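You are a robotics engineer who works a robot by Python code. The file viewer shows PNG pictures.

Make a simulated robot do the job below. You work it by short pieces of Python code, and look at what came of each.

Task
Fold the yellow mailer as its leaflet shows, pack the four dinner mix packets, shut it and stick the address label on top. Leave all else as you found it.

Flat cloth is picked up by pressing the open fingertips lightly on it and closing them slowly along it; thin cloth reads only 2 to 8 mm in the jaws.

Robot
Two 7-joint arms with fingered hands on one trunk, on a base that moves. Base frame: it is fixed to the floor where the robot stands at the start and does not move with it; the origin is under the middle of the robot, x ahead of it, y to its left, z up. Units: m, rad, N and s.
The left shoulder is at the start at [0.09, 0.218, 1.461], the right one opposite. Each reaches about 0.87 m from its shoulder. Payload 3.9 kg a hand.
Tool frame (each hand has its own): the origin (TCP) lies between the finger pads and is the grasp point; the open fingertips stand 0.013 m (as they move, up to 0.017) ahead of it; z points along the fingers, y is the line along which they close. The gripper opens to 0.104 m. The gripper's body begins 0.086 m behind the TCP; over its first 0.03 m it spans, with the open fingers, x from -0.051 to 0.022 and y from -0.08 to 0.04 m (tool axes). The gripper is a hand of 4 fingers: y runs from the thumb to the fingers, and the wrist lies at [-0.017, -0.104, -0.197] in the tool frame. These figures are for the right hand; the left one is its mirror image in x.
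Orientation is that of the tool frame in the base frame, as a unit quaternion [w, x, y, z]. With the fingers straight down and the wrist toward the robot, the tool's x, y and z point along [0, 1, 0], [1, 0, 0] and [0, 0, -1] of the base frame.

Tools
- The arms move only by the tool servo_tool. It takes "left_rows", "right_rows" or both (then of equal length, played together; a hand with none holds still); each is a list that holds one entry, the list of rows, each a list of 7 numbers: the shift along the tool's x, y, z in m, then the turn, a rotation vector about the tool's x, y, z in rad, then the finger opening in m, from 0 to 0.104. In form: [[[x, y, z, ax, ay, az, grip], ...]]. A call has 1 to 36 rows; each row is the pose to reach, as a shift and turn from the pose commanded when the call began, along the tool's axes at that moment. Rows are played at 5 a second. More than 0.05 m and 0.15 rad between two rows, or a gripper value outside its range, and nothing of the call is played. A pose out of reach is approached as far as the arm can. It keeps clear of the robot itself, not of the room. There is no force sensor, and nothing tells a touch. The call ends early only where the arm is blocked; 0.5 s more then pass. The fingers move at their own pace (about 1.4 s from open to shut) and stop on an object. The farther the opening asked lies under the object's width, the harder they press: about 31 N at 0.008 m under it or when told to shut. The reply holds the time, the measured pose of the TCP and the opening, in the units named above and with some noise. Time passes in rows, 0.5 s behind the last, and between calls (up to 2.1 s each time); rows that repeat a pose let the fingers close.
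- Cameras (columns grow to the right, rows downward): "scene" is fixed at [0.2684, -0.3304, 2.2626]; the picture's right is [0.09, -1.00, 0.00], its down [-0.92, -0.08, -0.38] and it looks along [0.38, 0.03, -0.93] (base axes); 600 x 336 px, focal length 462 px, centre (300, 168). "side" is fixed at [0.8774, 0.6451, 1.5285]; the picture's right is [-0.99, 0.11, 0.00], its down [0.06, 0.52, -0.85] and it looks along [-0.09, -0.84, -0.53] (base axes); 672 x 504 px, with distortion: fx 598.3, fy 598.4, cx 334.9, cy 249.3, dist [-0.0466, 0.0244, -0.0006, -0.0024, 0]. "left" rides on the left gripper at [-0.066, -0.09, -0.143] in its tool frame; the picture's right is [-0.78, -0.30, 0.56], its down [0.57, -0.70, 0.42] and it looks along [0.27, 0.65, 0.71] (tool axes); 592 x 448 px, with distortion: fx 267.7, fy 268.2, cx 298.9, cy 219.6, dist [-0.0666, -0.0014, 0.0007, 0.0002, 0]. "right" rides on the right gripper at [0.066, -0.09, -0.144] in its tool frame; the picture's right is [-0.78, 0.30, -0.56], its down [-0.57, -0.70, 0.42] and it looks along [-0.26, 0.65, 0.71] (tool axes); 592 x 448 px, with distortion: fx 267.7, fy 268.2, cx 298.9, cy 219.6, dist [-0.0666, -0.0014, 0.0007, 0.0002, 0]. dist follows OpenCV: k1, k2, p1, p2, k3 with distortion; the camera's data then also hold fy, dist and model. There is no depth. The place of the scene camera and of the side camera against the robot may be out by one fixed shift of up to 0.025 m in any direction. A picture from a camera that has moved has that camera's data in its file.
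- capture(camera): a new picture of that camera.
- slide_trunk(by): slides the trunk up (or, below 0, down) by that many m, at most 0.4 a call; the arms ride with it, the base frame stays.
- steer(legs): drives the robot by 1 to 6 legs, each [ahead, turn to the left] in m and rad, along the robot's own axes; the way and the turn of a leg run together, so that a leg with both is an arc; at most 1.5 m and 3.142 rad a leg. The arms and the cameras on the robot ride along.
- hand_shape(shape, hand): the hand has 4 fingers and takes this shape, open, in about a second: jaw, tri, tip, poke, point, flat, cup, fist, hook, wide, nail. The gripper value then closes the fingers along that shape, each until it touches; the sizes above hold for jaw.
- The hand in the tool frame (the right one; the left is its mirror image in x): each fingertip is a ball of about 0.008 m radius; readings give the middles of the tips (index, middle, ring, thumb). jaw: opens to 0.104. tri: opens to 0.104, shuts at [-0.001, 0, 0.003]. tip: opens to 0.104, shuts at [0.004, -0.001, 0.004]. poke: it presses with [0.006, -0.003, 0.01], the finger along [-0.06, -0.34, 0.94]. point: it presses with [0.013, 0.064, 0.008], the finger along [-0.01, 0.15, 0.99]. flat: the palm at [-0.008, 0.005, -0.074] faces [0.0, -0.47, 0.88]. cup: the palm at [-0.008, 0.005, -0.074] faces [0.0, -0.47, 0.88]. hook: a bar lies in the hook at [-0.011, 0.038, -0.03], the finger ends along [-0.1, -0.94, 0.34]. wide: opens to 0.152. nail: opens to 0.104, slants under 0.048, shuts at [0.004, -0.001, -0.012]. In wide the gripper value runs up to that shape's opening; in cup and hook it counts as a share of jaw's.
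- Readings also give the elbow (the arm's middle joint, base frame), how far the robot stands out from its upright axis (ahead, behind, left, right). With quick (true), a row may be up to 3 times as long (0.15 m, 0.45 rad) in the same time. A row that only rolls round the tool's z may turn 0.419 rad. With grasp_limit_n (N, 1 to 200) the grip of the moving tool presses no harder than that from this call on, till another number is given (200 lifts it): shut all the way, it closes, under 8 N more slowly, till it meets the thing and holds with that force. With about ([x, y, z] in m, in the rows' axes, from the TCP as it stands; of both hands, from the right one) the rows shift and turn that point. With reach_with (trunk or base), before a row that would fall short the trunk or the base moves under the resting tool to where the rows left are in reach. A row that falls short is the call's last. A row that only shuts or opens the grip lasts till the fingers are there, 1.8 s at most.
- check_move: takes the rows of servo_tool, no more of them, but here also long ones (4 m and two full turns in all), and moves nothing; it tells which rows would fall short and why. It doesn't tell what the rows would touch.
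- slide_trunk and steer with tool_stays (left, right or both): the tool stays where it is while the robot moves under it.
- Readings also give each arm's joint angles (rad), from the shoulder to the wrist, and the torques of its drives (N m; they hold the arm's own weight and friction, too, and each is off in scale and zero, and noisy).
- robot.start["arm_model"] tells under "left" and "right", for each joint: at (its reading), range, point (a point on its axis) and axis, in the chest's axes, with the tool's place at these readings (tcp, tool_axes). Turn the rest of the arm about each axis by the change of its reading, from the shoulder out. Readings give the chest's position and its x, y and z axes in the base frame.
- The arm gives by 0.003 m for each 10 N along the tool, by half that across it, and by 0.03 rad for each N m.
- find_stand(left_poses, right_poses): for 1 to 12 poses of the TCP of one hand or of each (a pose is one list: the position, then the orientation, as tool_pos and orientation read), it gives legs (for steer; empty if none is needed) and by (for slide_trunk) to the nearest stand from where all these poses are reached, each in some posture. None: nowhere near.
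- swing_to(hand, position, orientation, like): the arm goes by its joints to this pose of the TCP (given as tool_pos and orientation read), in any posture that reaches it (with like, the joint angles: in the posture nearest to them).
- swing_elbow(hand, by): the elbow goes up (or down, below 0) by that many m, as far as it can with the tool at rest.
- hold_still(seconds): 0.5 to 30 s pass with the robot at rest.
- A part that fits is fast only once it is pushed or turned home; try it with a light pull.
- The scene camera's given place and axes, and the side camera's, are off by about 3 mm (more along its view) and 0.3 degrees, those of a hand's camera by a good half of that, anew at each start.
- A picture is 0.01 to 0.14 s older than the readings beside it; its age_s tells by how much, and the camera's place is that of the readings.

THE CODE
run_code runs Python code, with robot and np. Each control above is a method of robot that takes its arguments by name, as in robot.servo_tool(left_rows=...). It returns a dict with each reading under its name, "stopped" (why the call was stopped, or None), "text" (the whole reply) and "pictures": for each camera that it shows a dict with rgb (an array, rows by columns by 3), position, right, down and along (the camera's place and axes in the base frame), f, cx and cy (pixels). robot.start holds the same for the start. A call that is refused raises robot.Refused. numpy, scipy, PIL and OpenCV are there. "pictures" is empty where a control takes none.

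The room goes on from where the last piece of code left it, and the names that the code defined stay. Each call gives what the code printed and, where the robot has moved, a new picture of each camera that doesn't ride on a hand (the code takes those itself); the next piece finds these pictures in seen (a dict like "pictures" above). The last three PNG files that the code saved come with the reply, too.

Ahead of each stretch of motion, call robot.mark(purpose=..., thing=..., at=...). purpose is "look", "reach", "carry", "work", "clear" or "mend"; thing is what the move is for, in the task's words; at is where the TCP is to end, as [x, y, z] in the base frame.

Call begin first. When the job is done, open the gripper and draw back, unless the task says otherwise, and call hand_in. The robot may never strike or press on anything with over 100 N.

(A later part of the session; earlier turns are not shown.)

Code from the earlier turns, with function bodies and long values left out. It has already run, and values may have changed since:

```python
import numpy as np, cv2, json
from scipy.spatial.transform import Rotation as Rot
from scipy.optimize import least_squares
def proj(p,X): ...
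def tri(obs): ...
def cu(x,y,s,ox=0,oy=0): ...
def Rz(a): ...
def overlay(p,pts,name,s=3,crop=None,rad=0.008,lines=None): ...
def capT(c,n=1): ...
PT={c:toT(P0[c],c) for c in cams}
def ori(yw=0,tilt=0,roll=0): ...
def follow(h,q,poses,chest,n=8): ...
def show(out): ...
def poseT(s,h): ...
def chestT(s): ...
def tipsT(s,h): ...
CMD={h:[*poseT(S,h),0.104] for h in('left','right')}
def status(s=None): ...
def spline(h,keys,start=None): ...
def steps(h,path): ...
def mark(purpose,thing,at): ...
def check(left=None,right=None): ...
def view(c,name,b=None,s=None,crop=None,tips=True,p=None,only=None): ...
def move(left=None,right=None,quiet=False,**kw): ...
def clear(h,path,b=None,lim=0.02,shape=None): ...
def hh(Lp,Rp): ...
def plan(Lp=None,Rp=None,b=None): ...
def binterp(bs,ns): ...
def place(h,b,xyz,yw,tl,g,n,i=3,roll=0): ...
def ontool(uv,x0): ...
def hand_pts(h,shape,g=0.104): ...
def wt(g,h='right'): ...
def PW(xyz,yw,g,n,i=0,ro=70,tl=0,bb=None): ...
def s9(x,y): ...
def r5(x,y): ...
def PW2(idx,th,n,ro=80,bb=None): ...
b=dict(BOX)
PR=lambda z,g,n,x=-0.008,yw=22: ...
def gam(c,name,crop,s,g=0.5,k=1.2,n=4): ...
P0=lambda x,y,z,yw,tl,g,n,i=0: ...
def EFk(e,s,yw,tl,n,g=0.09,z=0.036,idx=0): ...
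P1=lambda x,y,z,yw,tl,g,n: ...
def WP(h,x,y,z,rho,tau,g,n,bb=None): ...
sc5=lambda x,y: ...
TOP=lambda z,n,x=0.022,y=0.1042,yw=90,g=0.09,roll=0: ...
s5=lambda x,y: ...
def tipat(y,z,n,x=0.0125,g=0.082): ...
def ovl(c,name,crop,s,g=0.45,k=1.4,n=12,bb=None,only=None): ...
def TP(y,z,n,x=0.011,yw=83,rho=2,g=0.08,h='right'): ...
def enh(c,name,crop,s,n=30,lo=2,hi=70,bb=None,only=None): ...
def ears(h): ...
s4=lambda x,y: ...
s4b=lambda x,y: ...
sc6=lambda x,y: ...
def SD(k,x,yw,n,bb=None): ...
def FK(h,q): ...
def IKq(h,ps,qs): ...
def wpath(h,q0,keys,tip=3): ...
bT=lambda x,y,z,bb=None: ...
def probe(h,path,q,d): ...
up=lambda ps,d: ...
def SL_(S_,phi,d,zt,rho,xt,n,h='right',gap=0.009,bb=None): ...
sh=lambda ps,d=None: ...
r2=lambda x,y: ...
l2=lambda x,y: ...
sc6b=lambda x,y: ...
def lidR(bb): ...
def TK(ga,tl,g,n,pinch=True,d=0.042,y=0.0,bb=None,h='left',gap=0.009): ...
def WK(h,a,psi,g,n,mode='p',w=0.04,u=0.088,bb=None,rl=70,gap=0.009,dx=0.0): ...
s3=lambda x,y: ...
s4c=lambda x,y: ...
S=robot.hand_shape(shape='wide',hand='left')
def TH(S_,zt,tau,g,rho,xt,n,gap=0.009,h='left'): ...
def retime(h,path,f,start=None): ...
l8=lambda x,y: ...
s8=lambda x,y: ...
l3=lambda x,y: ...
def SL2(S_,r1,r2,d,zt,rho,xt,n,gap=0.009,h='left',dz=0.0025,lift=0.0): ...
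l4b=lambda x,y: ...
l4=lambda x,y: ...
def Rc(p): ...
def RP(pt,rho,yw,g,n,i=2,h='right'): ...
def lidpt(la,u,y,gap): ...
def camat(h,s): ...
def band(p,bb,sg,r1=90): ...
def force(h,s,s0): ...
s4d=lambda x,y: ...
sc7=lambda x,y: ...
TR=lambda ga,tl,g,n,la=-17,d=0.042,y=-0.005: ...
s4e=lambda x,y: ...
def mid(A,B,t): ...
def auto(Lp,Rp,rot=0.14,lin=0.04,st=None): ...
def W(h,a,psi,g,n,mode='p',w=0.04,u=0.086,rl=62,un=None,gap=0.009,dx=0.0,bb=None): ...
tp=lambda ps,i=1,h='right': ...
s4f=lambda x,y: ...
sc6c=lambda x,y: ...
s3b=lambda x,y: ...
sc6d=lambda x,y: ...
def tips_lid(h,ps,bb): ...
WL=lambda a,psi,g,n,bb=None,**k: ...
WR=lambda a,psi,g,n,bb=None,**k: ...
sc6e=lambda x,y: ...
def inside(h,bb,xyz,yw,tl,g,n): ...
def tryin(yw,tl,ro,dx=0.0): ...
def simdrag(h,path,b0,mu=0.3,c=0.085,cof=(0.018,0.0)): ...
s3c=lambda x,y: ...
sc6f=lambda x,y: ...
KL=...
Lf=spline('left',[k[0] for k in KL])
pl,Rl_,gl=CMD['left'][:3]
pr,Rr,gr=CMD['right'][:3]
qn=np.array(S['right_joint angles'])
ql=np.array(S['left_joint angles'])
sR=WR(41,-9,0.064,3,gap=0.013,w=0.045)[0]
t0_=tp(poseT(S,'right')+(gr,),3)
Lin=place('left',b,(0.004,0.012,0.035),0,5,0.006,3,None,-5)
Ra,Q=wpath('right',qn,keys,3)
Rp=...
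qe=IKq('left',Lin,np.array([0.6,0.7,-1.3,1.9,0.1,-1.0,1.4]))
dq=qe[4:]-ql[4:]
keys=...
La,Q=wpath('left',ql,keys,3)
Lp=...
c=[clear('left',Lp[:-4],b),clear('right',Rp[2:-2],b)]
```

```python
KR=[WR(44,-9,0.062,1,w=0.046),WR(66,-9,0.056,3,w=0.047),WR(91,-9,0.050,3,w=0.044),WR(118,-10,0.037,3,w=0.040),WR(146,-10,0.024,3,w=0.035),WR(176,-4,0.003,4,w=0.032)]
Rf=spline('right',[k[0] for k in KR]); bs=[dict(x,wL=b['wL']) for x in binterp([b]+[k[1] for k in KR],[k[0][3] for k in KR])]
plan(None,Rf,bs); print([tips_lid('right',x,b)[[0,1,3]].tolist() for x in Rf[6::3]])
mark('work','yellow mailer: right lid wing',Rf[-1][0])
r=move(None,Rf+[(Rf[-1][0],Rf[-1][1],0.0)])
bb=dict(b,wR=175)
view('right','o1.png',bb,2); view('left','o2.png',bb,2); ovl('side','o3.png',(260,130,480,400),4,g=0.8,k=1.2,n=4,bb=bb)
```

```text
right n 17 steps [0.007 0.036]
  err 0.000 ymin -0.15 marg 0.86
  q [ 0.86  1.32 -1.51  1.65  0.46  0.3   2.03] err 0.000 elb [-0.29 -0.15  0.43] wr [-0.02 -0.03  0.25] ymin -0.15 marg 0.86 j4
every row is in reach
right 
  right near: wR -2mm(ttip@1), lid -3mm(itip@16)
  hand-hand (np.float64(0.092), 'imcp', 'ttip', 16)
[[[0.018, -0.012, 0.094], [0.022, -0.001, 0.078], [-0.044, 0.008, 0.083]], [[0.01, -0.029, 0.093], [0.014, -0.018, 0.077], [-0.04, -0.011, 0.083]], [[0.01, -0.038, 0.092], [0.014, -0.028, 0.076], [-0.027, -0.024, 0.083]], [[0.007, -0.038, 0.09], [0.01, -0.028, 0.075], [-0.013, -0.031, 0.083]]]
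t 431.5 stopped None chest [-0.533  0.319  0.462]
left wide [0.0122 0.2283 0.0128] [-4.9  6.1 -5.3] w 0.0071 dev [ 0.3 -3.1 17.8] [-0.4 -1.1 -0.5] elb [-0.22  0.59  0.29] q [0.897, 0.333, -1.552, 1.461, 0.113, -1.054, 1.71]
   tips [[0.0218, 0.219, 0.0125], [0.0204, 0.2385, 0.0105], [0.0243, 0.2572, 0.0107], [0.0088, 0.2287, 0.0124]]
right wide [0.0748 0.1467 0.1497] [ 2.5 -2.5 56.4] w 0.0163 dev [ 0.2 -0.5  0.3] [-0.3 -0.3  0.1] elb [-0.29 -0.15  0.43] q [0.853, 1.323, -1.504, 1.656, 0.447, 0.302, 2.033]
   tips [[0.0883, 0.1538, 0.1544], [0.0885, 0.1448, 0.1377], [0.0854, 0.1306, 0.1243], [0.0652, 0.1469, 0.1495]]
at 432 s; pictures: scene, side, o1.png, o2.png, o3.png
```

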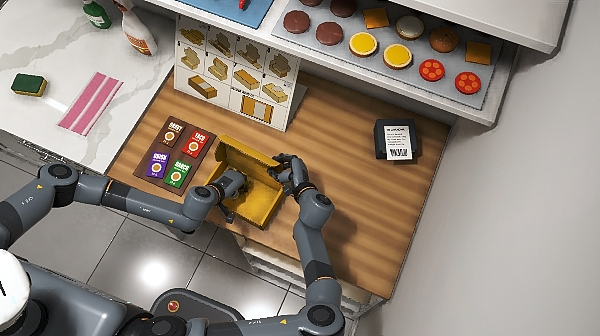

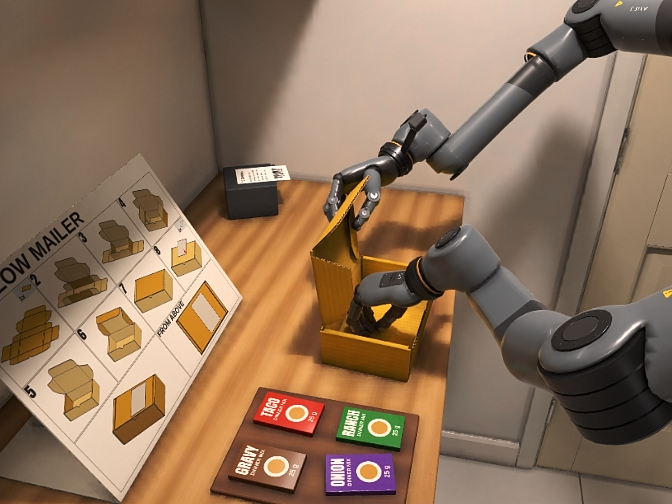

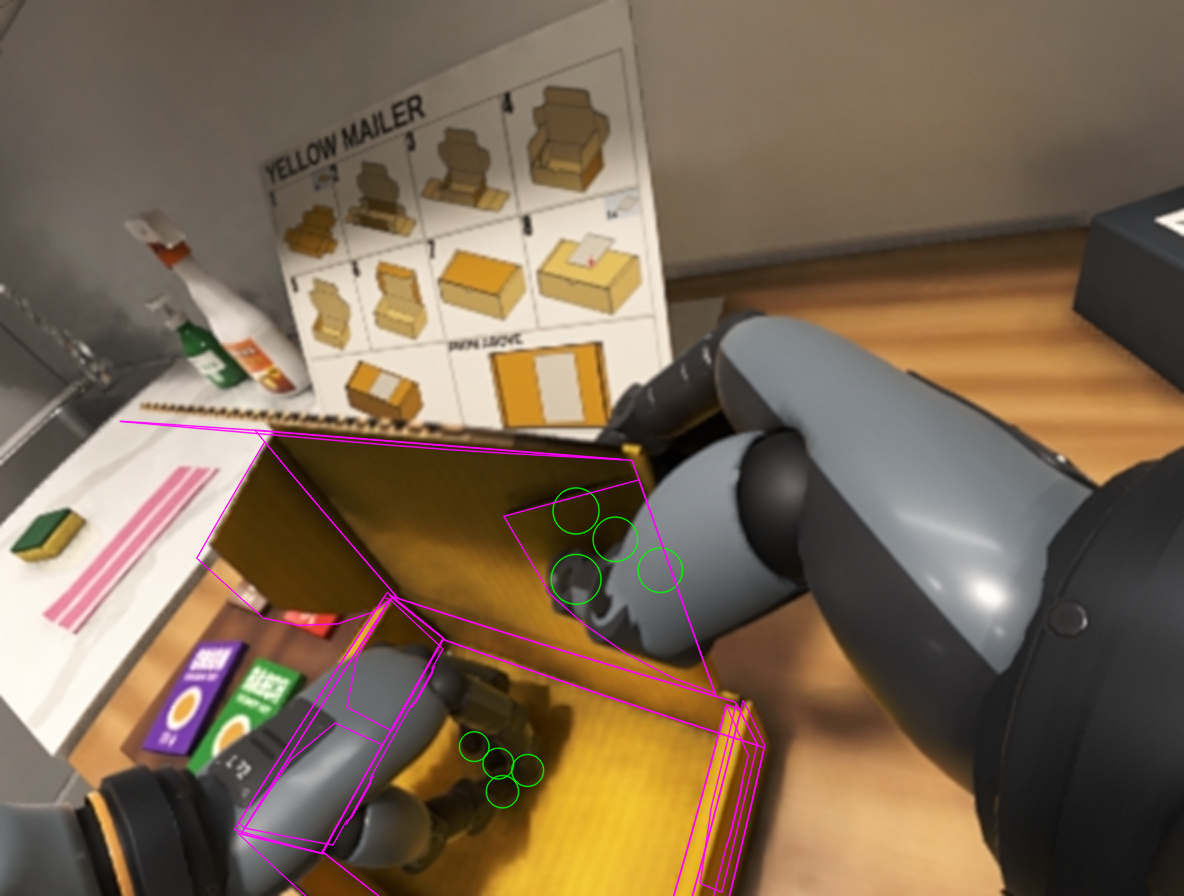

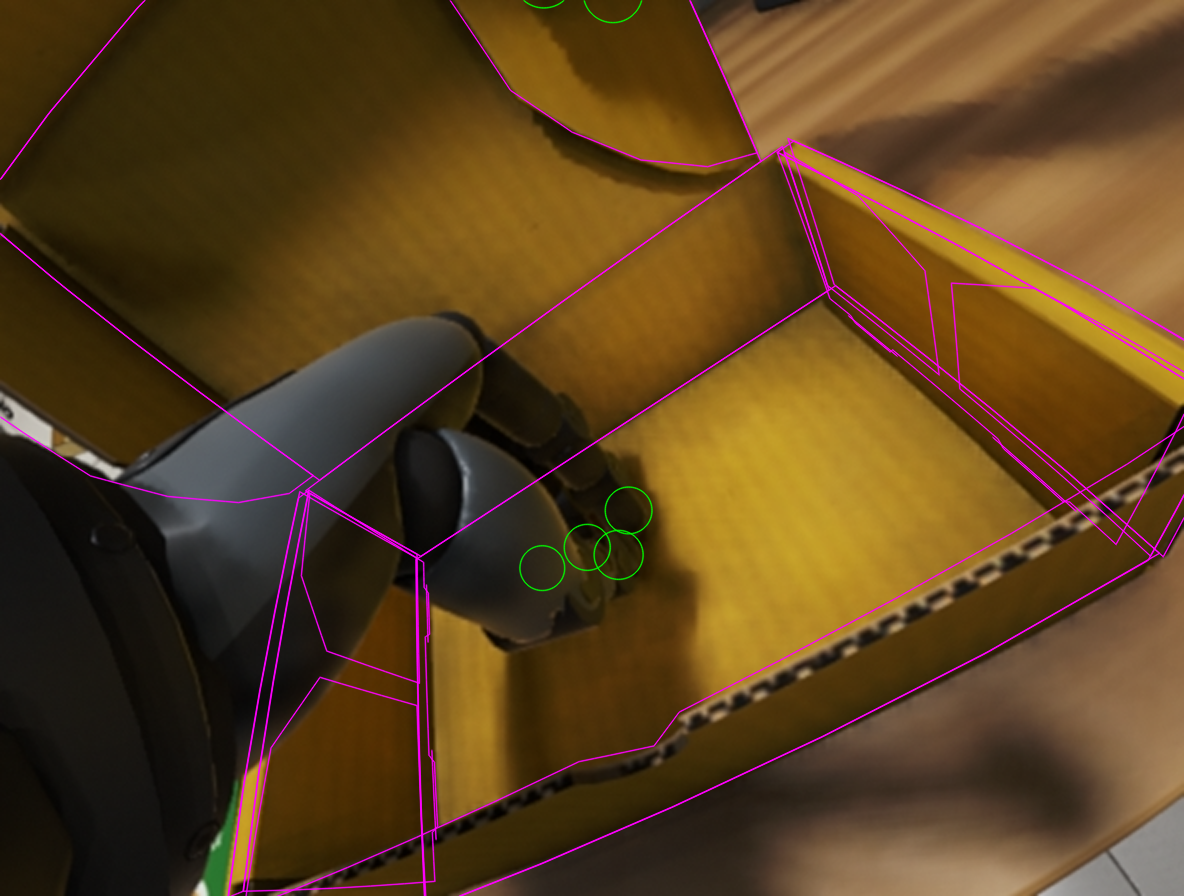

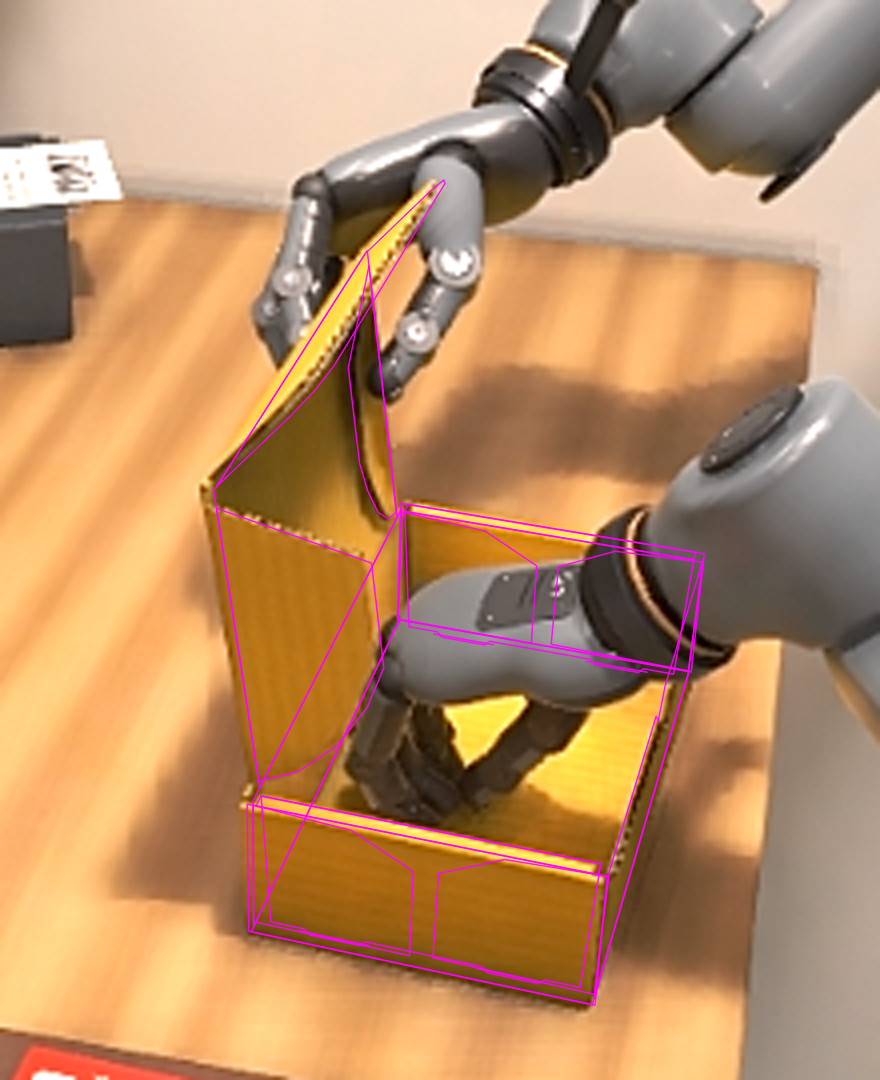

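```python
gam('side','o1.png',(205,380,425,504),6,g=0.7,k=1.15,n=12)
gam('scene','o2.png',(128,110,222,202),11,g=0.8,k=1.1,n=12)
```

```text
at 432 s; pictures: o1.png, o2.png
```

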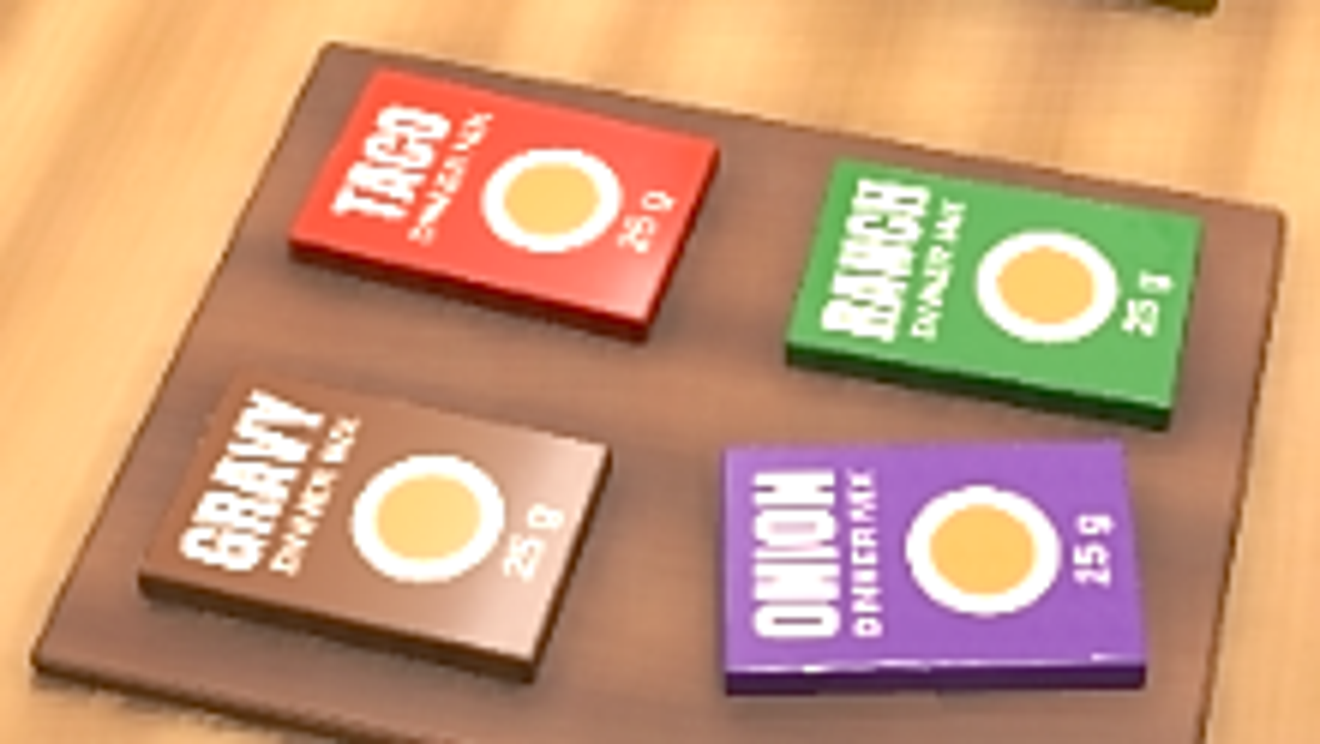

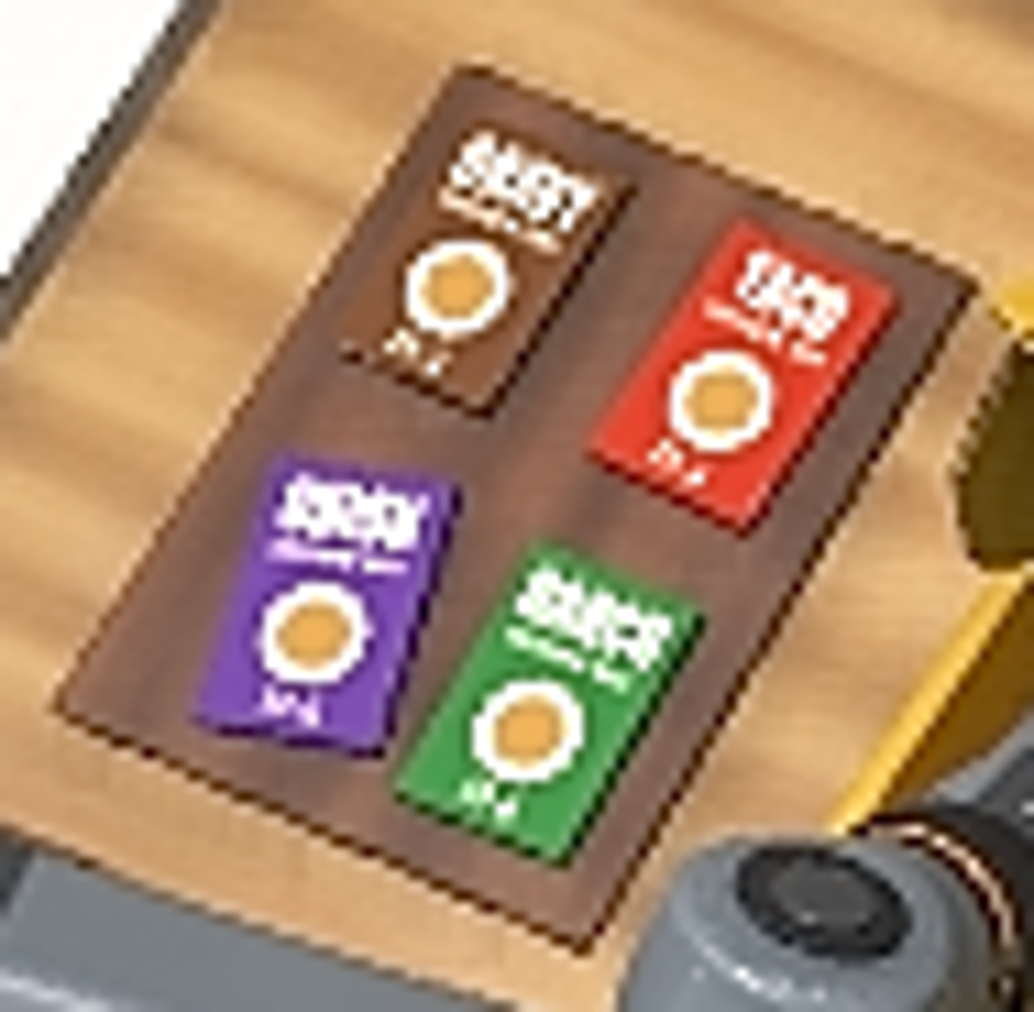

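```python
s6=lambda x,y: cu(x,y,6,205,380); c11=lambda x,y: cu(x,y,11,128,110)
Ps,Pc=PT['side'],PT['scene']
# corners: (sx,sy,top?) sx=+1 back, sy=+1 left
OB={'taco':[(Ps,1,-1,1,s6(376,68)),(Ps,-1,-1,1,s6(719,143)),(Ps,1,1,1,s6(289,241)),(Ps,-1,1,1,s6(648,323)),(Ps,1,1,0,s6(289,261)),(Ps,-1,1,0,s6(646,342)),(Pc,1,1,1,c11(738,220)),(Pc,1,-1,1,c11(896,290)),(Pc,-1,1,1,c11(588,449)),(Pc,-1,-1,0,c11(745,535))],
'ranch':[(Ps,1,-1,1,s6(836,158)),(Ps,-1,-1,1,s6(1201,216)),(Ps,1,1,1,s6(784,343)),(Ps,-1,1,1,s6(1172,409)),(Ps,1,1,0,s6(784,364)),(Ps,-1,1,0,s6(1168,430)),(Pc,1,1,1,c11(535,536)),(Pc,1,-1,1,c11(704,603)),(Pc,-1,1,1,c11(393,790)),(Pc,-1,-1,0,c11(562,867))],
'gravy':[(Ps,1,-1,1,s6(240,368)),(Ps,-1,-1,1,s6(611,447)),(Ps,1,1,1,s6(139,573)),(Ps,-1,1,1,s6(533,661)),(Ps,1,1,0,s6(140,596)),(Ps,-1,1,0,s6(531,682)),(Pc,1,-1,0,c11(636,185)),(Pc,-1,-1,0,c11(488,418))],
'onion':[(Ps,1,-1,1,s6(723,448)),(Ps,-1,-1,1,s6(1121,439)),(Ps,1,1,1,s6(725,673)),(Ps,-1,1,1,s6(1148,665)),(Ps,1,1,0,s6(726,696)),(Ps,-1,1,0,s6(1144,688)),(Pc,1,1,1,c11(276,453)),(Pc,1,-1,1,c11(458,480)),(Pc,-1,1,1,c11(193,722)),(Pc,-1,-1,0,c11(385,757))]}
names=list(OB)
def pkc(x,i,sx,sy,t): return np.array([x[4+3*i],x[5+3*i],x[2]+t*x[3]])+Rz(np.radians(x[6+3*i]))@np.array([sx*x[0]/2,sy*x[1]/2,0])
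def res(x): return np.concatenate([proj(P_,pkc(x,i,sx,sy,t))[0]-uv for i,n_ in enumerate(names) for P_,sx,sy,t,uv in OB[n_]])
s_=least_squares(res,[0.085,0.055,0.006,0.01,0.096,0.44,0,-0.016,0.441,0,0.097,0.529,0,-0.016,0.515,12],x_scale=[.001]*4+[.001,.001,1]*4,loss='soft_l1')
print(s_.x.round(4),np.abs(s_.fun).max(),np.abs(s_.fun).mean())
PK={n_:s_.x[4+3*i:7+3*i] for i,n_ in enumerate(names)}
for a_,c_ in [(s6(326,40),c11(980,280)),(s6(1286,212),c11(590,950)),(s6(30,660),c11(460,62))]: print(tri([(Ps,a_),(Pc,c_)]))
for s_1 in ('jaw','nail'):
  try: print(s_1,[(n,p_.round(3).tolist(),r_) for n,p_,r_ in hand_pts('left',s_1,0.056)])
  except Exception as e: print(e)
```

```text
[ 8.43000e-02  5.49000e-02  8.90000e-03  6.80000e-03  9.70000e-02
  4.41300e-01 -3.02890e+00 -1.63000e-02  4.42100e-01  5.66900e-01
  9.79000e-02  5.31000e-01 -1.46170e+00 -1.55000e-02  5.16600e-01
  1.40903e+01] 0.5328117400671601 0.1881213161121885
(array([0.15653069, 0.39502217, 0.00482168]), [array([0.1, 0.1]), array([ 0. , -0.1])])
(array([-0.0762573 ,  0.39779839,  0.00449405]), [array([-0.3, -0.1]), array([-0.1,  0.1])])
(array([0.15810943, 0.57455899, 0.0050894 ]), [array([0.1, 0. ]), array([ 0., -0.])])
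jaw [('itip', [-0.01, 0.036, 0.004], 0.008), ('id', [-0.011, 0.044, -0.018], 0.009), ('ipip', [-0.012, 0.053, -0.04], 0.0105), ('ip', [-0.012, 0.037, -0.059], 0.0095), ('imcp', [-0.012, 0.022, -0.078], 0.012), ('mtip', [0.011, 0.036, 0.004], 0.008), ('md', [0.011, 0.044, -0.018], 0.009), ('mpip', [0.011, 0.053, -0.04], 0.0105), ('mp', [0.011, 0.04, -0.059], 0.0095), ('mmcp', [0.011, 0.028, -0.078], 0.012), ('rtip', [0.033, 0.036, 0.0], 0.008), ('rd', [0.033, 0.044, -0.02], 0.009), ('rpip', [0.034, 0.053, -0.04], 0.0105), ('rp', [0.034, 0.037, -0.059], 0.0095), ('rmcp', [0.033, 0.022, -0.078], 0.012), ('ttip', [-0.0, -0.036, 0.002], 0.008), ('td', [-0.0, -0.042, -0.018], 0.01), ('tm', [-0.0, -0.048, -0.037], 0.012), ('tp', [-0.0, -0.041, -0.064], 0.017), ('tb', [-0.0, -0.03, -0.09], 0.02), ('palm', [-0.003, -0.003, -0.092], 0.018), ('palm', [-0.003, -0.03, -0.11], 0.023), ('palm', [0.028, -0.003, -0.092], 0.018), ('palm', [0.028, -0.03, -0.11], 0.023), ('flange', [0.017, -0.062, -0.14], 0.038), ('wrist', [0.017, -0.104, -0.197], 0.052), ('cam', [-0.069, -0.097, -0.151], 0.018), ('cam', [-0.03, -0.085, -0.15], 0.012)]
nail [('itip', [-0.01, 0.036, 0.004], 0.008), ('id', [-0.011, 0.044, -0.018], 0.009), ('ipip', [-0.012, 0.053, -0.04], 0.0105), ('ip', [-0.012, 0.037, -0.059], 0.0095), ('imcp', [-0.012, 0.022, -0.078], 0.012), ('mtip', [0.011, 0.036, 0.004], 0.008), ('md', [0.011, 0.044, -0.018], 0.009), ('mpip', [0.011, 0.053, -0.04], 0.0105), ('mp', [0.011, 0.04, -0.059], 0.0095), ('mmcp', [0.011, 0.028, -0.078], 0.012), ('rtip', [0.033, 0.036, 0.0], 0.008), ('rd', [0.033, 0.044, -0.02], 0.009), ('rpip', [0.034, 0.053, -0.04], 0.0105), ('rp', [0.034, 0.037, -0.059], 0.0095), ('rmcp', [0.033, 0.022, -0.078], 0.012), ('ttip', [-0.0, -0.036, 0.002], 0.008), ('td', [-0.0, -0.042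, -0.018], 0.01), ('tm', [-0.0, -0.048, -0.037], 0.012), ('tp', [-0.0, -0.041, -0.064], 0.017), ('tb', [-0.0, -0.03, -0.09], 0.02), ('palm', [-0.003, -0.003, -0.092], 0.018), ('palm', [-0.003, -0.03, -0.11], 0.023), ('palm', [0.028, -0.003, -0.092], 0.018), ('palm', [0.028, -0.03, -0.11], 0.023), ('flange', [0.017, -0.062, -0.14], 0.038), ('wrist', [0.017, -0.104, -0.197], 0.052), ('cam', [-0.069, -0.097, -0.151], 0.018), ('cam', [-0.03, -0.085, -0.15], 0.012)]
at 432 s; pictures: none, as the robot has not moved
```

```python
b.update(wL=93,wR=92,lid=-8,tuck=46)
cp,cR=chestT(S); pl,Rl_,gl=CMD['left'][:3]; ql=np.array(S['left_joint angles'])
def PG(x,y,z,yaw,lean=0,tau=1.5,g=0.07,n=3):
    return (np.array([x,y,z]),Rz(np.radians(yaw))@Rot.from_euler('Y',-lean,degrees=True).as_matrix()@ori(-90,tau),g,n)
def BG(x,y,z,lean,g,n):
    q=bT(x,y,z); return PG(q[0],q[1],z,b['yaw'],lean,1.5,g,n)
for lean in(3,6,9):
  for x,y in[(-0.006,-0.015),(-0.008,-0.03)]:
    print(lean,x,y,end=''); clear('left',[BG(x,y,z,lean,0.064,1) for z in(0.02,0.04,0.06,0.08)],b)
KR=[WR(150,-8,0.024,2,w=0.034),WR(116,-8,0.042,2,w=0.038),WR(85,-4,0.048,2,w=0.042,gap=0.016),WR(80,2,0.046,3,w=0.05,gap=0.05)]
Rp=spline('right',[k[0] for k in KR])
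tx,ty,tyaw=PK['taco']; hov=PG(tx,ty,0.075,tyaw,0,1.5,0.104,5)
pa=poseT(S,'left')[0]
Lp=[(pl,Rl_,gl)]*4+spline('left',[(pa+np.array([-0.003,0,0.008]),Rl_,gl,2),(bT(-0.03,0.025,0.09),mid(Rl_,hov[1],0.14),0.012,3),(bT(-0.052,0.12,0.108),mid(Rl_,hov[1],0.5),0.04,4),(np.array([0.04,0.43,0.10]),mid(Rl_,hov[1],0.88),0.085,4),hov[:3]+(3,)])
Lp,Rp=auto(Lp,Rp)
check(Lp,Rp); hh(Lp,Rp); clear('left',Lp[6:],b); show(follow('left',ql,[x[:2] for x in Lp],chestT(S),2)[::4])
```

```text
3 -0.006 -0.015  left near: table 9mm(itip@0), base 5mm(itip@0), tuck -3mm(wrist@1), wL -5mm(wrist@0), wR 15mm(rpip@3)
3 -0.008 -0.03  left near: table 9mm(itip@0), base 5mm(itip@0), tuck -4mm(wrist@1), wL -1mm(wrist@0), eFR 10mm(ipip@0), eBR 11mm(rpip@0), SR 13mm(mpip@0), rR 7mm(rpip@0), IR 7mm(mpip@0), wR 0mm(rpip@3)
6 -0.006 -0.015  left near: table 8mm(itip@0), base 5mm(itip@0), tuck 7mm(wrist@1), wL 1mm(wrist@0), wR 15mm(rpip@3)
6 -0.008 -0.03  left near: table 8mm(itip@0), base 5mm(itip@0), tuck 6mm(wrist@1), wL 5mm(wrist@0), eFR 10mm(ipip@0), eBR 12mm(rpip@0), SR 13mm(ipip@0), rR 7mm(rpip@0), IR 7mm(ipip@0), wR 0mm(rpip@3)
9 -0.006 -0.015  left near: table 8mm(itip@0), base 4mm(itip@0), tuck 16mm(wrist@1), wL 8mm(wrist@0), wR 15mm(rpip@3)
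9 -0.008 -0.03  left near: table 8mm(itip@0), base 4mm(itip@0), tuck 16mm(wrist@1), wL 12mm(wrist@0), eFR 10mm(ipip@0), eBR 13mm(rpip@0), SR 13mm(mpip@0), rR 7mm(mpip@0), IR 7mm(mpip@0), wR 0mm(rpip@3)
left n 21 steps [0.03  0.137]
  err 0.000 ymin 0.26 marg 0.03
  q [ 1.53  0.51 -2.53  0.87  0.41  0.96  1.03] err 0.000 elb [-0.17  0.6   0.46] wr [0.12 0.55 0.27] ymin 0.52 marg 0.04 j3
right n 21 steps [0.017 0.042]
  err 0.000 ymin -0.17 marg 0.84
  q [ 0.78  1.48 -1.5   1.67  0.52  0.38  2.  ] err 0.000 elb [-0.33 -0.17  0.45] wr [-0.05 -0.11  0.25] ymin -0.17 marg 0.84 j4
every row is in reach
left 
  hand-hand (np.float64(0.092), 'imcp', 'ttip', 0)
  left near: F 7mm(tm@0), B 20mm(rpip@0), lid 18mm(rpip@0), wL 2mm(rpip@5)
  q [ 0.88  0.31 -1.56  1.41  0.12 -1.03  1.71] err 0.000 elb [-0.23  0.58  0.29] wr [-0.11  0.27  0.18] ymin 0.27 marg 0.71 j2
  q [ 0.89  0.32 -1.56  1.43  0.13 -1.05  1.71] err 0.000 elb [-0.23  0.58  0.29] wr [-0.11  0.27  0.19] ymin 0.27 marg 0.72 j2
  q [ 0.97  0.55 -1.51  1.83  0.24 -1.1   1.53] err 0.000 elb [-0.22  0.64  0.33] wr [-0.13  0.31  0.27] ymin 0.29 marg 0.69 j4
  q [ 1.09  0.97 -1.62  2.05  0.49 -0.6   1.02] err 0.000 elb [-0.24  0.73  0.41] wr [-0.1   0.43  0.29] ymin 0.39 marg 0.46 j4
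  q [ 1.76  0.81 -2.47  1.64  0.58  0.4   0.94] err 0.000 elb [-0.2   0.66  0.55] wr [0.01 0.53 0.29] ymin 0.49 marg 0.10 j3
  q [ 1.53  0.5  -2.53  0.87  0.42  0.96  1.03] err 0.000 elb [-0.17  0.6   0.46] wr [0.12 0.55 0.27] ymin 0.52 marg 0.03 j3
at 432 s; pictures: scene, side
```

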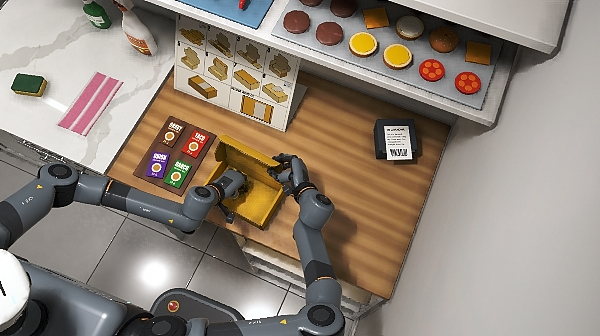

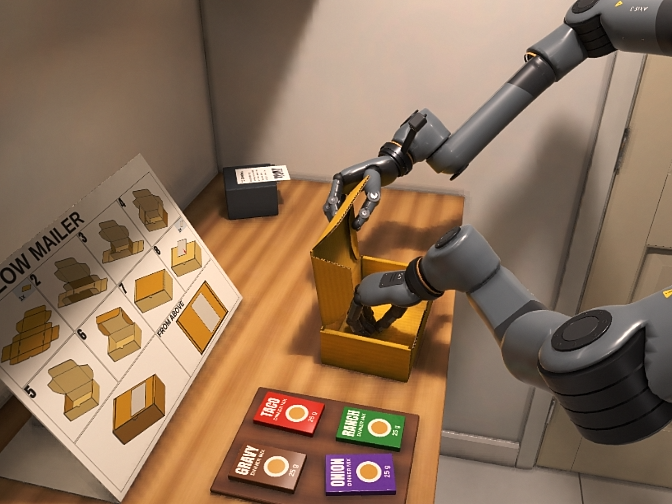

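```python
def cycle(n_):
    x,y,yw=PK[n_]
    return [PG(x,y,0.02,yw,0,1.5,0.06,3),PG(x-0.02,y-0.02,0.085,yw,3,1.5,0.05,3),BG(-0.05,0.12,0.105,9,0.05,4),BG(-0.02,0.0,0.095,9,0.05,4),BG(-0.006,-0.018,0.03,9,0.05,3),BG(-0.02,0.0,0.095,9,0.05,3),BG(-0.05,0.12,0.10,9,0.05,4)]
for f1,f2,f3,z in [(0.2,0.75,1.0,0.1),(0.35,0.9,1.0,0.095),(0.14,0.5,0.88,0.1)]:
    Rm=BG(0,0,0,6,0,0)[1]
    Lp=spline('left',[(pa+np.array([-0.003,0,0.008]),Rl_,gl,2),(bT(-0.03,0.02,0.088),mid(Rl_,Rm,f1),0.012,3),(bT(-0.062,0.11,z),mid(Rl_,Rm,f2),0.03,5),(np.array([0.02,0.42,0.09]),mid(Rl_,hov[1],f3),0.085,4),hov[:3]+(3,)])
    P_=Lp+spline('left',cycle('taco')+cycle('gravy'),start=Lp[-1])
    o=follow('left',ql,[x[:2] for x in P_],chestT(S),2); print(f1,f2,f3); show([o[i] for i in(9,13,16,19,26,33,43,57)]); clear('left',Lp[2:],b)
```

```text
0.2 0.75 1.0
  q [ 1.42  0.95 -1.95  2.01  0.72 -0.24  0.61] err 0.000 elb [-0.22  0.71  0.48] wr [-0.08  0.45  0.29] ymin 0.40 marg 0.51 j4
  q [ 1.73  0.68 -2.53  1.43  0.44  0.67  0.91] err 0.000 elb [-0.18  0.63  0.53] wr [0.04 0.53 0.28] ymin 0.49 marg 0.03 j3
  q [ 1.53  0.5  -2.54  0.87  0.42  0.96  1.03] err 0.000 elb [-0.17  0.6   0.46] wr [0.12 0.55 0.27] ymin 0.51 marg 0.03 j3
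  q [ 1.34  0.39 -2.54  0.59  0.43  1.02  1.02] err 0.000 elb [-0.18  0.59  0.39] wr [0.12 0.55 0.21] ymin 0.52 marg 0.03 j3
  q [ 1.71  0.8  -2.3   1.78  0.25  0.24  0.92] err 0.000 elb [-0.19  0.66  0.54] wr [-0.04  0.45  0.3 ] ymin 0.42 marg 0.27 j3
  q [ 1.56  0.27 -2.26  1.26  0.41  0.25  1.  ] err 0.000 elb [-0.16  0.53  0.45] wr [-0.01  0.31  0.22] ymin 0.28 marg 0.31 j3
  q [ 1.24  0.48 -2.53  0.45  0.41  1.17  0.97] err 0.000 elb [-0.19  0.62  0.38] wr [0.12 0.64 0.21] ymin 0.57 marg 0.03 j3
  q [ 1.55  0.28 -2.24  1.25  0.35  0.26  1.05] err 0.000 elb [-0.16  0.53  0.45] wr [-0.01  0.31  0.22] ymin 0.28 marg 0.32 j3
  left near: F 8mm(tm@0), lid 19mm(rpip@0), wL 19mm(rpip@9)
0.35 0.9 1.0
  q [ 1.7   0.8  -2.26  1.92  0.87  0.06  0.48] err 0.000 elb [-0.19  0.66  0.54] wr [-0.06  0.45  0.29] ymin 0.40 marg 0.31 j3
  q [ 1.74  0.68 -2.53  1.44  0.45  0.67  0.91] err 0.000 elb [-0.18  0.63  0.53] wr [0.04 0.53 0.28] ymin 0.49 marg 0.03 j3
  q [ 1.53  0.5  -2.54  0.87  0.42  0.96  1.03] err 0.000 elb [-0.17  0.6   0.46] wr [0.12 0.55 0.27] ymin 0.51 marg 0.03 j3
  q [ 1.34  0.39 -2.54  0.59  0.43  1.02  1.02] err 0.000 elb [-0.18  0.59  0.39] wr [0.12 0.55 0.21] ymin 0.52 marg 0.03 j3
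  q [ 1.71  0.8  -2.3   1.78  0.25  0.24  0.92] err 0.000 elb [-0.19  0.66  0.54] wr [-0.04  0.45  0.3 ] ymin 0.42 marg 0.27 j3
  q [ 1.56  0.27 -2.26  1.26  0.41  0.25  1.  ] err 0.000 elb [-0.16  0.53  0.45] wr [-0.01  0.31  0.22] ymin 0.28 marg 0.31 j3
  q [ 1.24  0.48 -2.53  0.45  0.41  1.17  0.97] err 0.000 elb [-0.19  0.62  0.38] wr [0.12 0.64 0.21] ymin 0.57 marg 0.03 j3
  q [ 1.55  0.28 -2.24  1.25  0.35  0.26  1.05] err 0.000 elb [-0.16  0.53  0.45] wr [-0.01  0.31  0.22] ymin 0.28 marg 0.32 j3
  left near: F 9mm(tm@0), lid 18mm(rpip@0), eFL 19mm(itip@8), SL 17mm(ttip@6), rL 17mm(itip@8), IL 17mm(itip@8)
0.14 0.5 0.88
  q [ 1.09  0.98 -1.67  2.07  0.38 -0.57  1.02] err 0.000 elb [-0.25  0.74  0.41] wr [-0.12  0.44  0.29] ymin 0.40 marg 0.45 j4
  q [ 1.74  0.74 -2.5   1.56  0.56  0.5   0.91] err 0.000 elb [-0.19  0.65  0.54] wr [0.02 0.53 0.28] ymin 0.49 marg 0.06 j3
  q [ 1.53  0.51 -2.53  0.87  0.41  0.96  1.03] err 0.000 elb [-0.17  0.6   0.46] wr [0.12 0.55 0.27] ymin 0.51 marg 0.03 j3
  q [ 1.34  0.39 -2.54  0.59  0.43  1.02  1.02] err 0.000 elb [-0.18  0.59  0.39] wr [0.12 0.55 0.21] ymin 0.52 marg 0.03 j3
  q [ 1.71  0.8  -2.3   1.78  0.25  0.24  0.92] err 0.000 elb [-0.19  0.66  0.54] wr [-0.04  0.45  0.3 ] ymin 0.42 marg 0.27 j3
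  q [ 1.56  0.27 -2.26  1.26  0.41  0.25  1.  ] err 0.000 elb [-0.16  0.53  0.45] wr [-0.01  0.31  0.22] ymin 0.28 marg 0.31 j3
  q [ 1.24  0.48 -2.53  0.45  0.41  1.17  0.97] err 0.000 elb [-0.19  0.62  0.38] wr [0.12 0.64 0.21] ymin 0.57 marg 0.03 j3
  q [ 1.55  0.28 -2.24  1.25  0.35  0.26  1.05] err 0.000 elb [-0.16  0.53  0.45] wr [-0.01  0.31  0.22] ymin 0.28 marg 0.32 j3
  left near: F 8mm(tm@0), lid 19mm(rpip@0), wL 15mm(rpip@6)
at 432 s; pictures: none, as the robot has not moved
```

```python
def PL_(n_,z,g,n,dx=0,dy=0,tl=1.2):
    x,y,yw=PK[n_]; return (np.array([x+dx,y+dy,z]),ori(yw,tl),g,n)
def BP(x,y,z,g,n,yw=-86,lean=2): return (bT(x,y,z),Rz(np.radians(b['yaw']))@Rot.from_euler('Y',-lean,degrees=True).as_matrix()@ori(yw,1.2),g,n)
for yw,lean in[(-90,3),(-84,2),(-78,1)]:
    print(yw,end=''); clear('left',[BP(-0.018,-0.006,z,0.093,1,yw,lean) for z in(0.018,0.04,0.06,0.08,0.1)],b)
def cyc(n_,z):
    return [PL_(n_,0.06,0.096,6),PL_(n_,0.02,0.094,2),PL_(n_,0.06,0.08,3,-0.004,-0.004),BP(-0.066,0.115,0.105,0.08,6,-48),BP(-0.03,0.005,0.092,0.08,5,-82),BP(-0.018,-0.006,z,0.08,3),BP(-0.028,0.0,0.092,0.092,3,-84),BP(-0.066,0.115,0.10,0.095,5,-48)]
Lp=spline('left',[(pa+np.array([-0.003,0,0.008]),Rl_,gl,2),(bT(-0.034,0.025,0.09),Rl_,0.008,3),(bT(-0.062,0.125,0.10),ori(-4,3),0.02,3)])
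P_=Lp+spline('left',cyc('taco',0.018)+cyc('gravy',0.026)+cyc('ranch',0.034)+cyc('onion',0.042),start=Lp[-1])
o=follow('left',ql,[x[:2] for x in P_],chestT(S),2); show([o[8+33*k+i] for k in range(4) for i in(7,16,24,32)]); clear('left',P_[2:],b); print(steps('left',P_))
```

```text
-90  left near: table 7mm(itip@0), base 3mm(itip@0), tuck 10mm(wrist@1), wL 2mm(wrist@0), wR 19mm(rpip@3)
-84  left near: table 7mm(itip@0), base 4mm(itip@0), wL 8mm(wrist@0), tuck 18mm(wrist@1)
-78  left near: table 7mm(itip@0), base 4mm(itip@0), wL 14mm(flange@0)
  q [ 0.9   0.74 -1.45  1.51  0.39 -0.83  1.38] err 0.000 elb [-0.24  0.69  0.34] wr [-0.01  0.46  0.21] ymin 0.46 marg 1.01 j4
  q [ 1.08  0.99 -1.6   2.09  0.56 -0.62  0.83] err 0.000 elb [-0.25  0.74  0.41] wr [-0.11  0.44  0.3 ] ymin 0.41 marg 0.42 j4
  q [ 1.3   0.38 -1.7   1.36  1.82 -0.46 -0.64] err 0.000 elb [-0.17  0.57  0.4 ] wr [-0.    0.32  0.21] ymin 0.29 marg 0.78 j2
  q [ 1.13  0.99 -1.67  2.08  0.53 -0.58  0.89] err 0.000 elb [-0.24  0.73  0.42] wr [-0.11  0.44  0.29] ymin 0.40 marg 0.43 j4
  q [ 0.9   0.93 -1.49  1.54  0.43 -0.69  1.38] err 0.000 elb [-0.27  0.74  0.37] wr [-0.01  0.55  0.21] ymin 0.55 marg 0.97 j4
  q [ 1.14  0.99 -1.66  2.09  0.54 -0.59  0.88] err 0.000 elb [-0.24  0.74  0.42] wr [-0.11  0.44  0.3 ] ymin 0.41 marg 0.42 j4
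  q [ 1.35  0.39 -1.74  1.38  1.87 -0.44 -0.64] err 0.000 elb [-0.17  0.57  0.41] wr [-0.    0.32  0.22] ymin 0.29 marg 0.79 j2
  q [ 1.14  0.99 -1.68  2.08  0.52 -0.58  0.9 ] err 0.000 elb [-0.24  0.73  0.42] wr [-0.11  0.44  0.29] ymin 0.40 marg 0.43 j4
  q [ 0.79  0.92 -1.52  1.91  0.16 -1.04  1.64] err 0.000 elb [-0.29  0.74  0.34] wr [-0.13  0.46  0.21] ymin 0.46 marg 0.61 j4
  q [ 1.14  0.99 -1.66  2.09  0.54 -0.59  0.88] err 0.000 elb [-0.24  0.74  0.42] wr [-0.11  0.44  0.3 ] ymin 0.41 marg 0.42 j4
  q [ 1.37  0.4  -1.75  1.4   1.88 -0.44 -0.62] err 0.000 elb [-0.17  0.57  0.42] wr [-0.    0.32  0.23] ymin 0.29 marg 0.80 j2
  q [ 1.13  0.99 -1.67  2.08  0.52 -0.58  0.89] err 0.000 elb [-0.24  0.73  0.42] wr [-0.11  0.44  0.29] ymin 0.40 marg 0.43 j4
  q [ 0.73  1.04 -1.47  1.94  0.17 -1.1   1.78] err 0.000 elb [-0.31  0.77  0.35] wr [-0.12  0.51  0.21] ymin 0.51 marg 0.58 j4
  q [ 1.13  0.99 -1.66  2.09  0.54 -0.59  0.88] err 0.000 elb [-0.24  0.74  0.42] wr [-0.11  0.44  0.3 ] ymin 0.41 marg 0.42 j4
  q [ 1.38  0.41 -1.74  1.43  1.87 -0.44 -0.61] err 0.000 elb [-0.17  0.57  0.42] wr [-0.    0.32  0.24] ymin 0.29 marg 0.81 j2
  q [ 1.14  0.99 -1.68  2.08  0.52 -0.58  0.9 ] err 0.000 elb [-0.24  0.73  0.42] wr [-0.11  0.44  0.29] ymin 0.40 marg 0.43 j4
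  left near: F 8mm(tm@0), wL 5mm(wrist@30), board -8mm(itip@13), table 7mm(itip@30), tuck 15mm(wrist@129), base 3mm(itip@30)
(np.float64(0.056003382742030886), 0.25921142480962917)
at 432 s; pictures: none, as the robot has not moved
```

```python
Lp=[(pl,Rl_,gl)]*4+spline('left',[(pa+np.array([-0.003,0,0.008]),Rl_,gl,2),(bT(-0.036,0.022,0.09),Rl_,0.008,3),(bT(-0.064,0.125,0.102),ori(-4,3),0.02,3),(np.array([0.03,0.425,0.09]),ori(-3,2),0.07,3),PL_('taco',0.055,0.104,3)])
Lp,Rp=auto(Lp,spline('right',[k[0] for k in KR]),lin=0.045)
check(Lp,Rp); c=clear('left',Lp[6:],b)
if min([v[0] for v in c.values()]+[1])>0.006:
    mark('reach','taco dinner mix packet',Lp[-1][0])
    r=move(Lp,Rp,quiet=True)
    S=robot.hand_shape(shape='tri',hand='left'); CMD['left'][2]=0.104; status(); print(S['left_fingertips'])
    def pklines(n_):
        x,y,yw=PK[n_]; return [[np.array([x,y,0.0157])+Rz(np.radians(yw))@np.array([sx*0.0422,sy*0.0275,0]) for sx,sy in[(1,1),(1,-1),(-1,-1),(-1,1),(1,1)]]]
    def pview(c,name,s=2,crop=None,ns=None):
        p_=capT(c,3); PT[c]=p_; overlay(p_,list(tipsT(S,'left')),name,s,crop,lines=sum([pklines(n_) for n_ in (ns or PK)],[]))
    pview('left','o1.png'); view('right','o2.png',b,2); pview('side','o3.png',4,(190,290,440,504))
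```

```text
left n 18 steps [0.043 0.045]
  err 0.000 ymin 0.26 marg 0.41
  q [ 0.95  0.8  -1.43  1.6   0.45 -0.89  1.36] err 0.000 elb [-0.24  0.7   0.36] wr [-0.01  0.46  0.25] ymin 0.46 marg 0.91 j4
right n 18 steps [0.017 0.044]
  err 0.000 ymin -0.17 marg 0.84
  q [ 0.78  1.48 -1.5   1.67  0.53  0.38  2.  ] err 0.000 elb [-0.33 -0.17  0.45] wr [-0.05 -0.11  0.25] ymin -0.17 marg 0.84 j4
every row is in reach
left 
  left near: F 7mm(tm@0), wL 18mm(rpip@3)
t 437.7 stopped None chest [-0.528  0.318  0.46 ]
left tri [0.0971 0.4414 0.0537] [-3.2  1.6 -0.1] w 0.1043 dev [ 0.1  0.1 -1.3] [-0.1 -0.4 -0.2] elb [-0.24  0.71  0.36] q [0.935, 0.812, -1.419, 1.63, 0.428, -0.894, 1.37]
   tips [[0.1561, 0.4261, 0.0523], [0.1577, 0.4496, 0.0512], [0.0901, 0.4721, 0.1025], [0.0372, 0.4452, 0.051]]
right wide [0.0605 0.0604 0.1532] [-3.5 -3.5 55.8] w 0.0466 dev [-0.5  1.6  1.8] [-0.2 -0.1  0.1] elb [-0.33 -0.17  0.46] q [0.805, 1.504, -1.522, 1.71, 0.565, 0.37, 1.957]
   tips [[0.0919, 0.0675, 0.1573], [0.0908, 0.0558, 0.1399], [0.0888, 0.041, 0.1254], [0.0285, 0.065, 0.1535]]
[[-0.012, 0.0597, 0.0031], [0.0116, 0.0599, 0.0041], [0.0302, -0.0074, -0.0491], [0.0005, -0.0601, 0.001]]
at 438 s; pictures: scene, side, o1.png, o2.png, o3.png
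```

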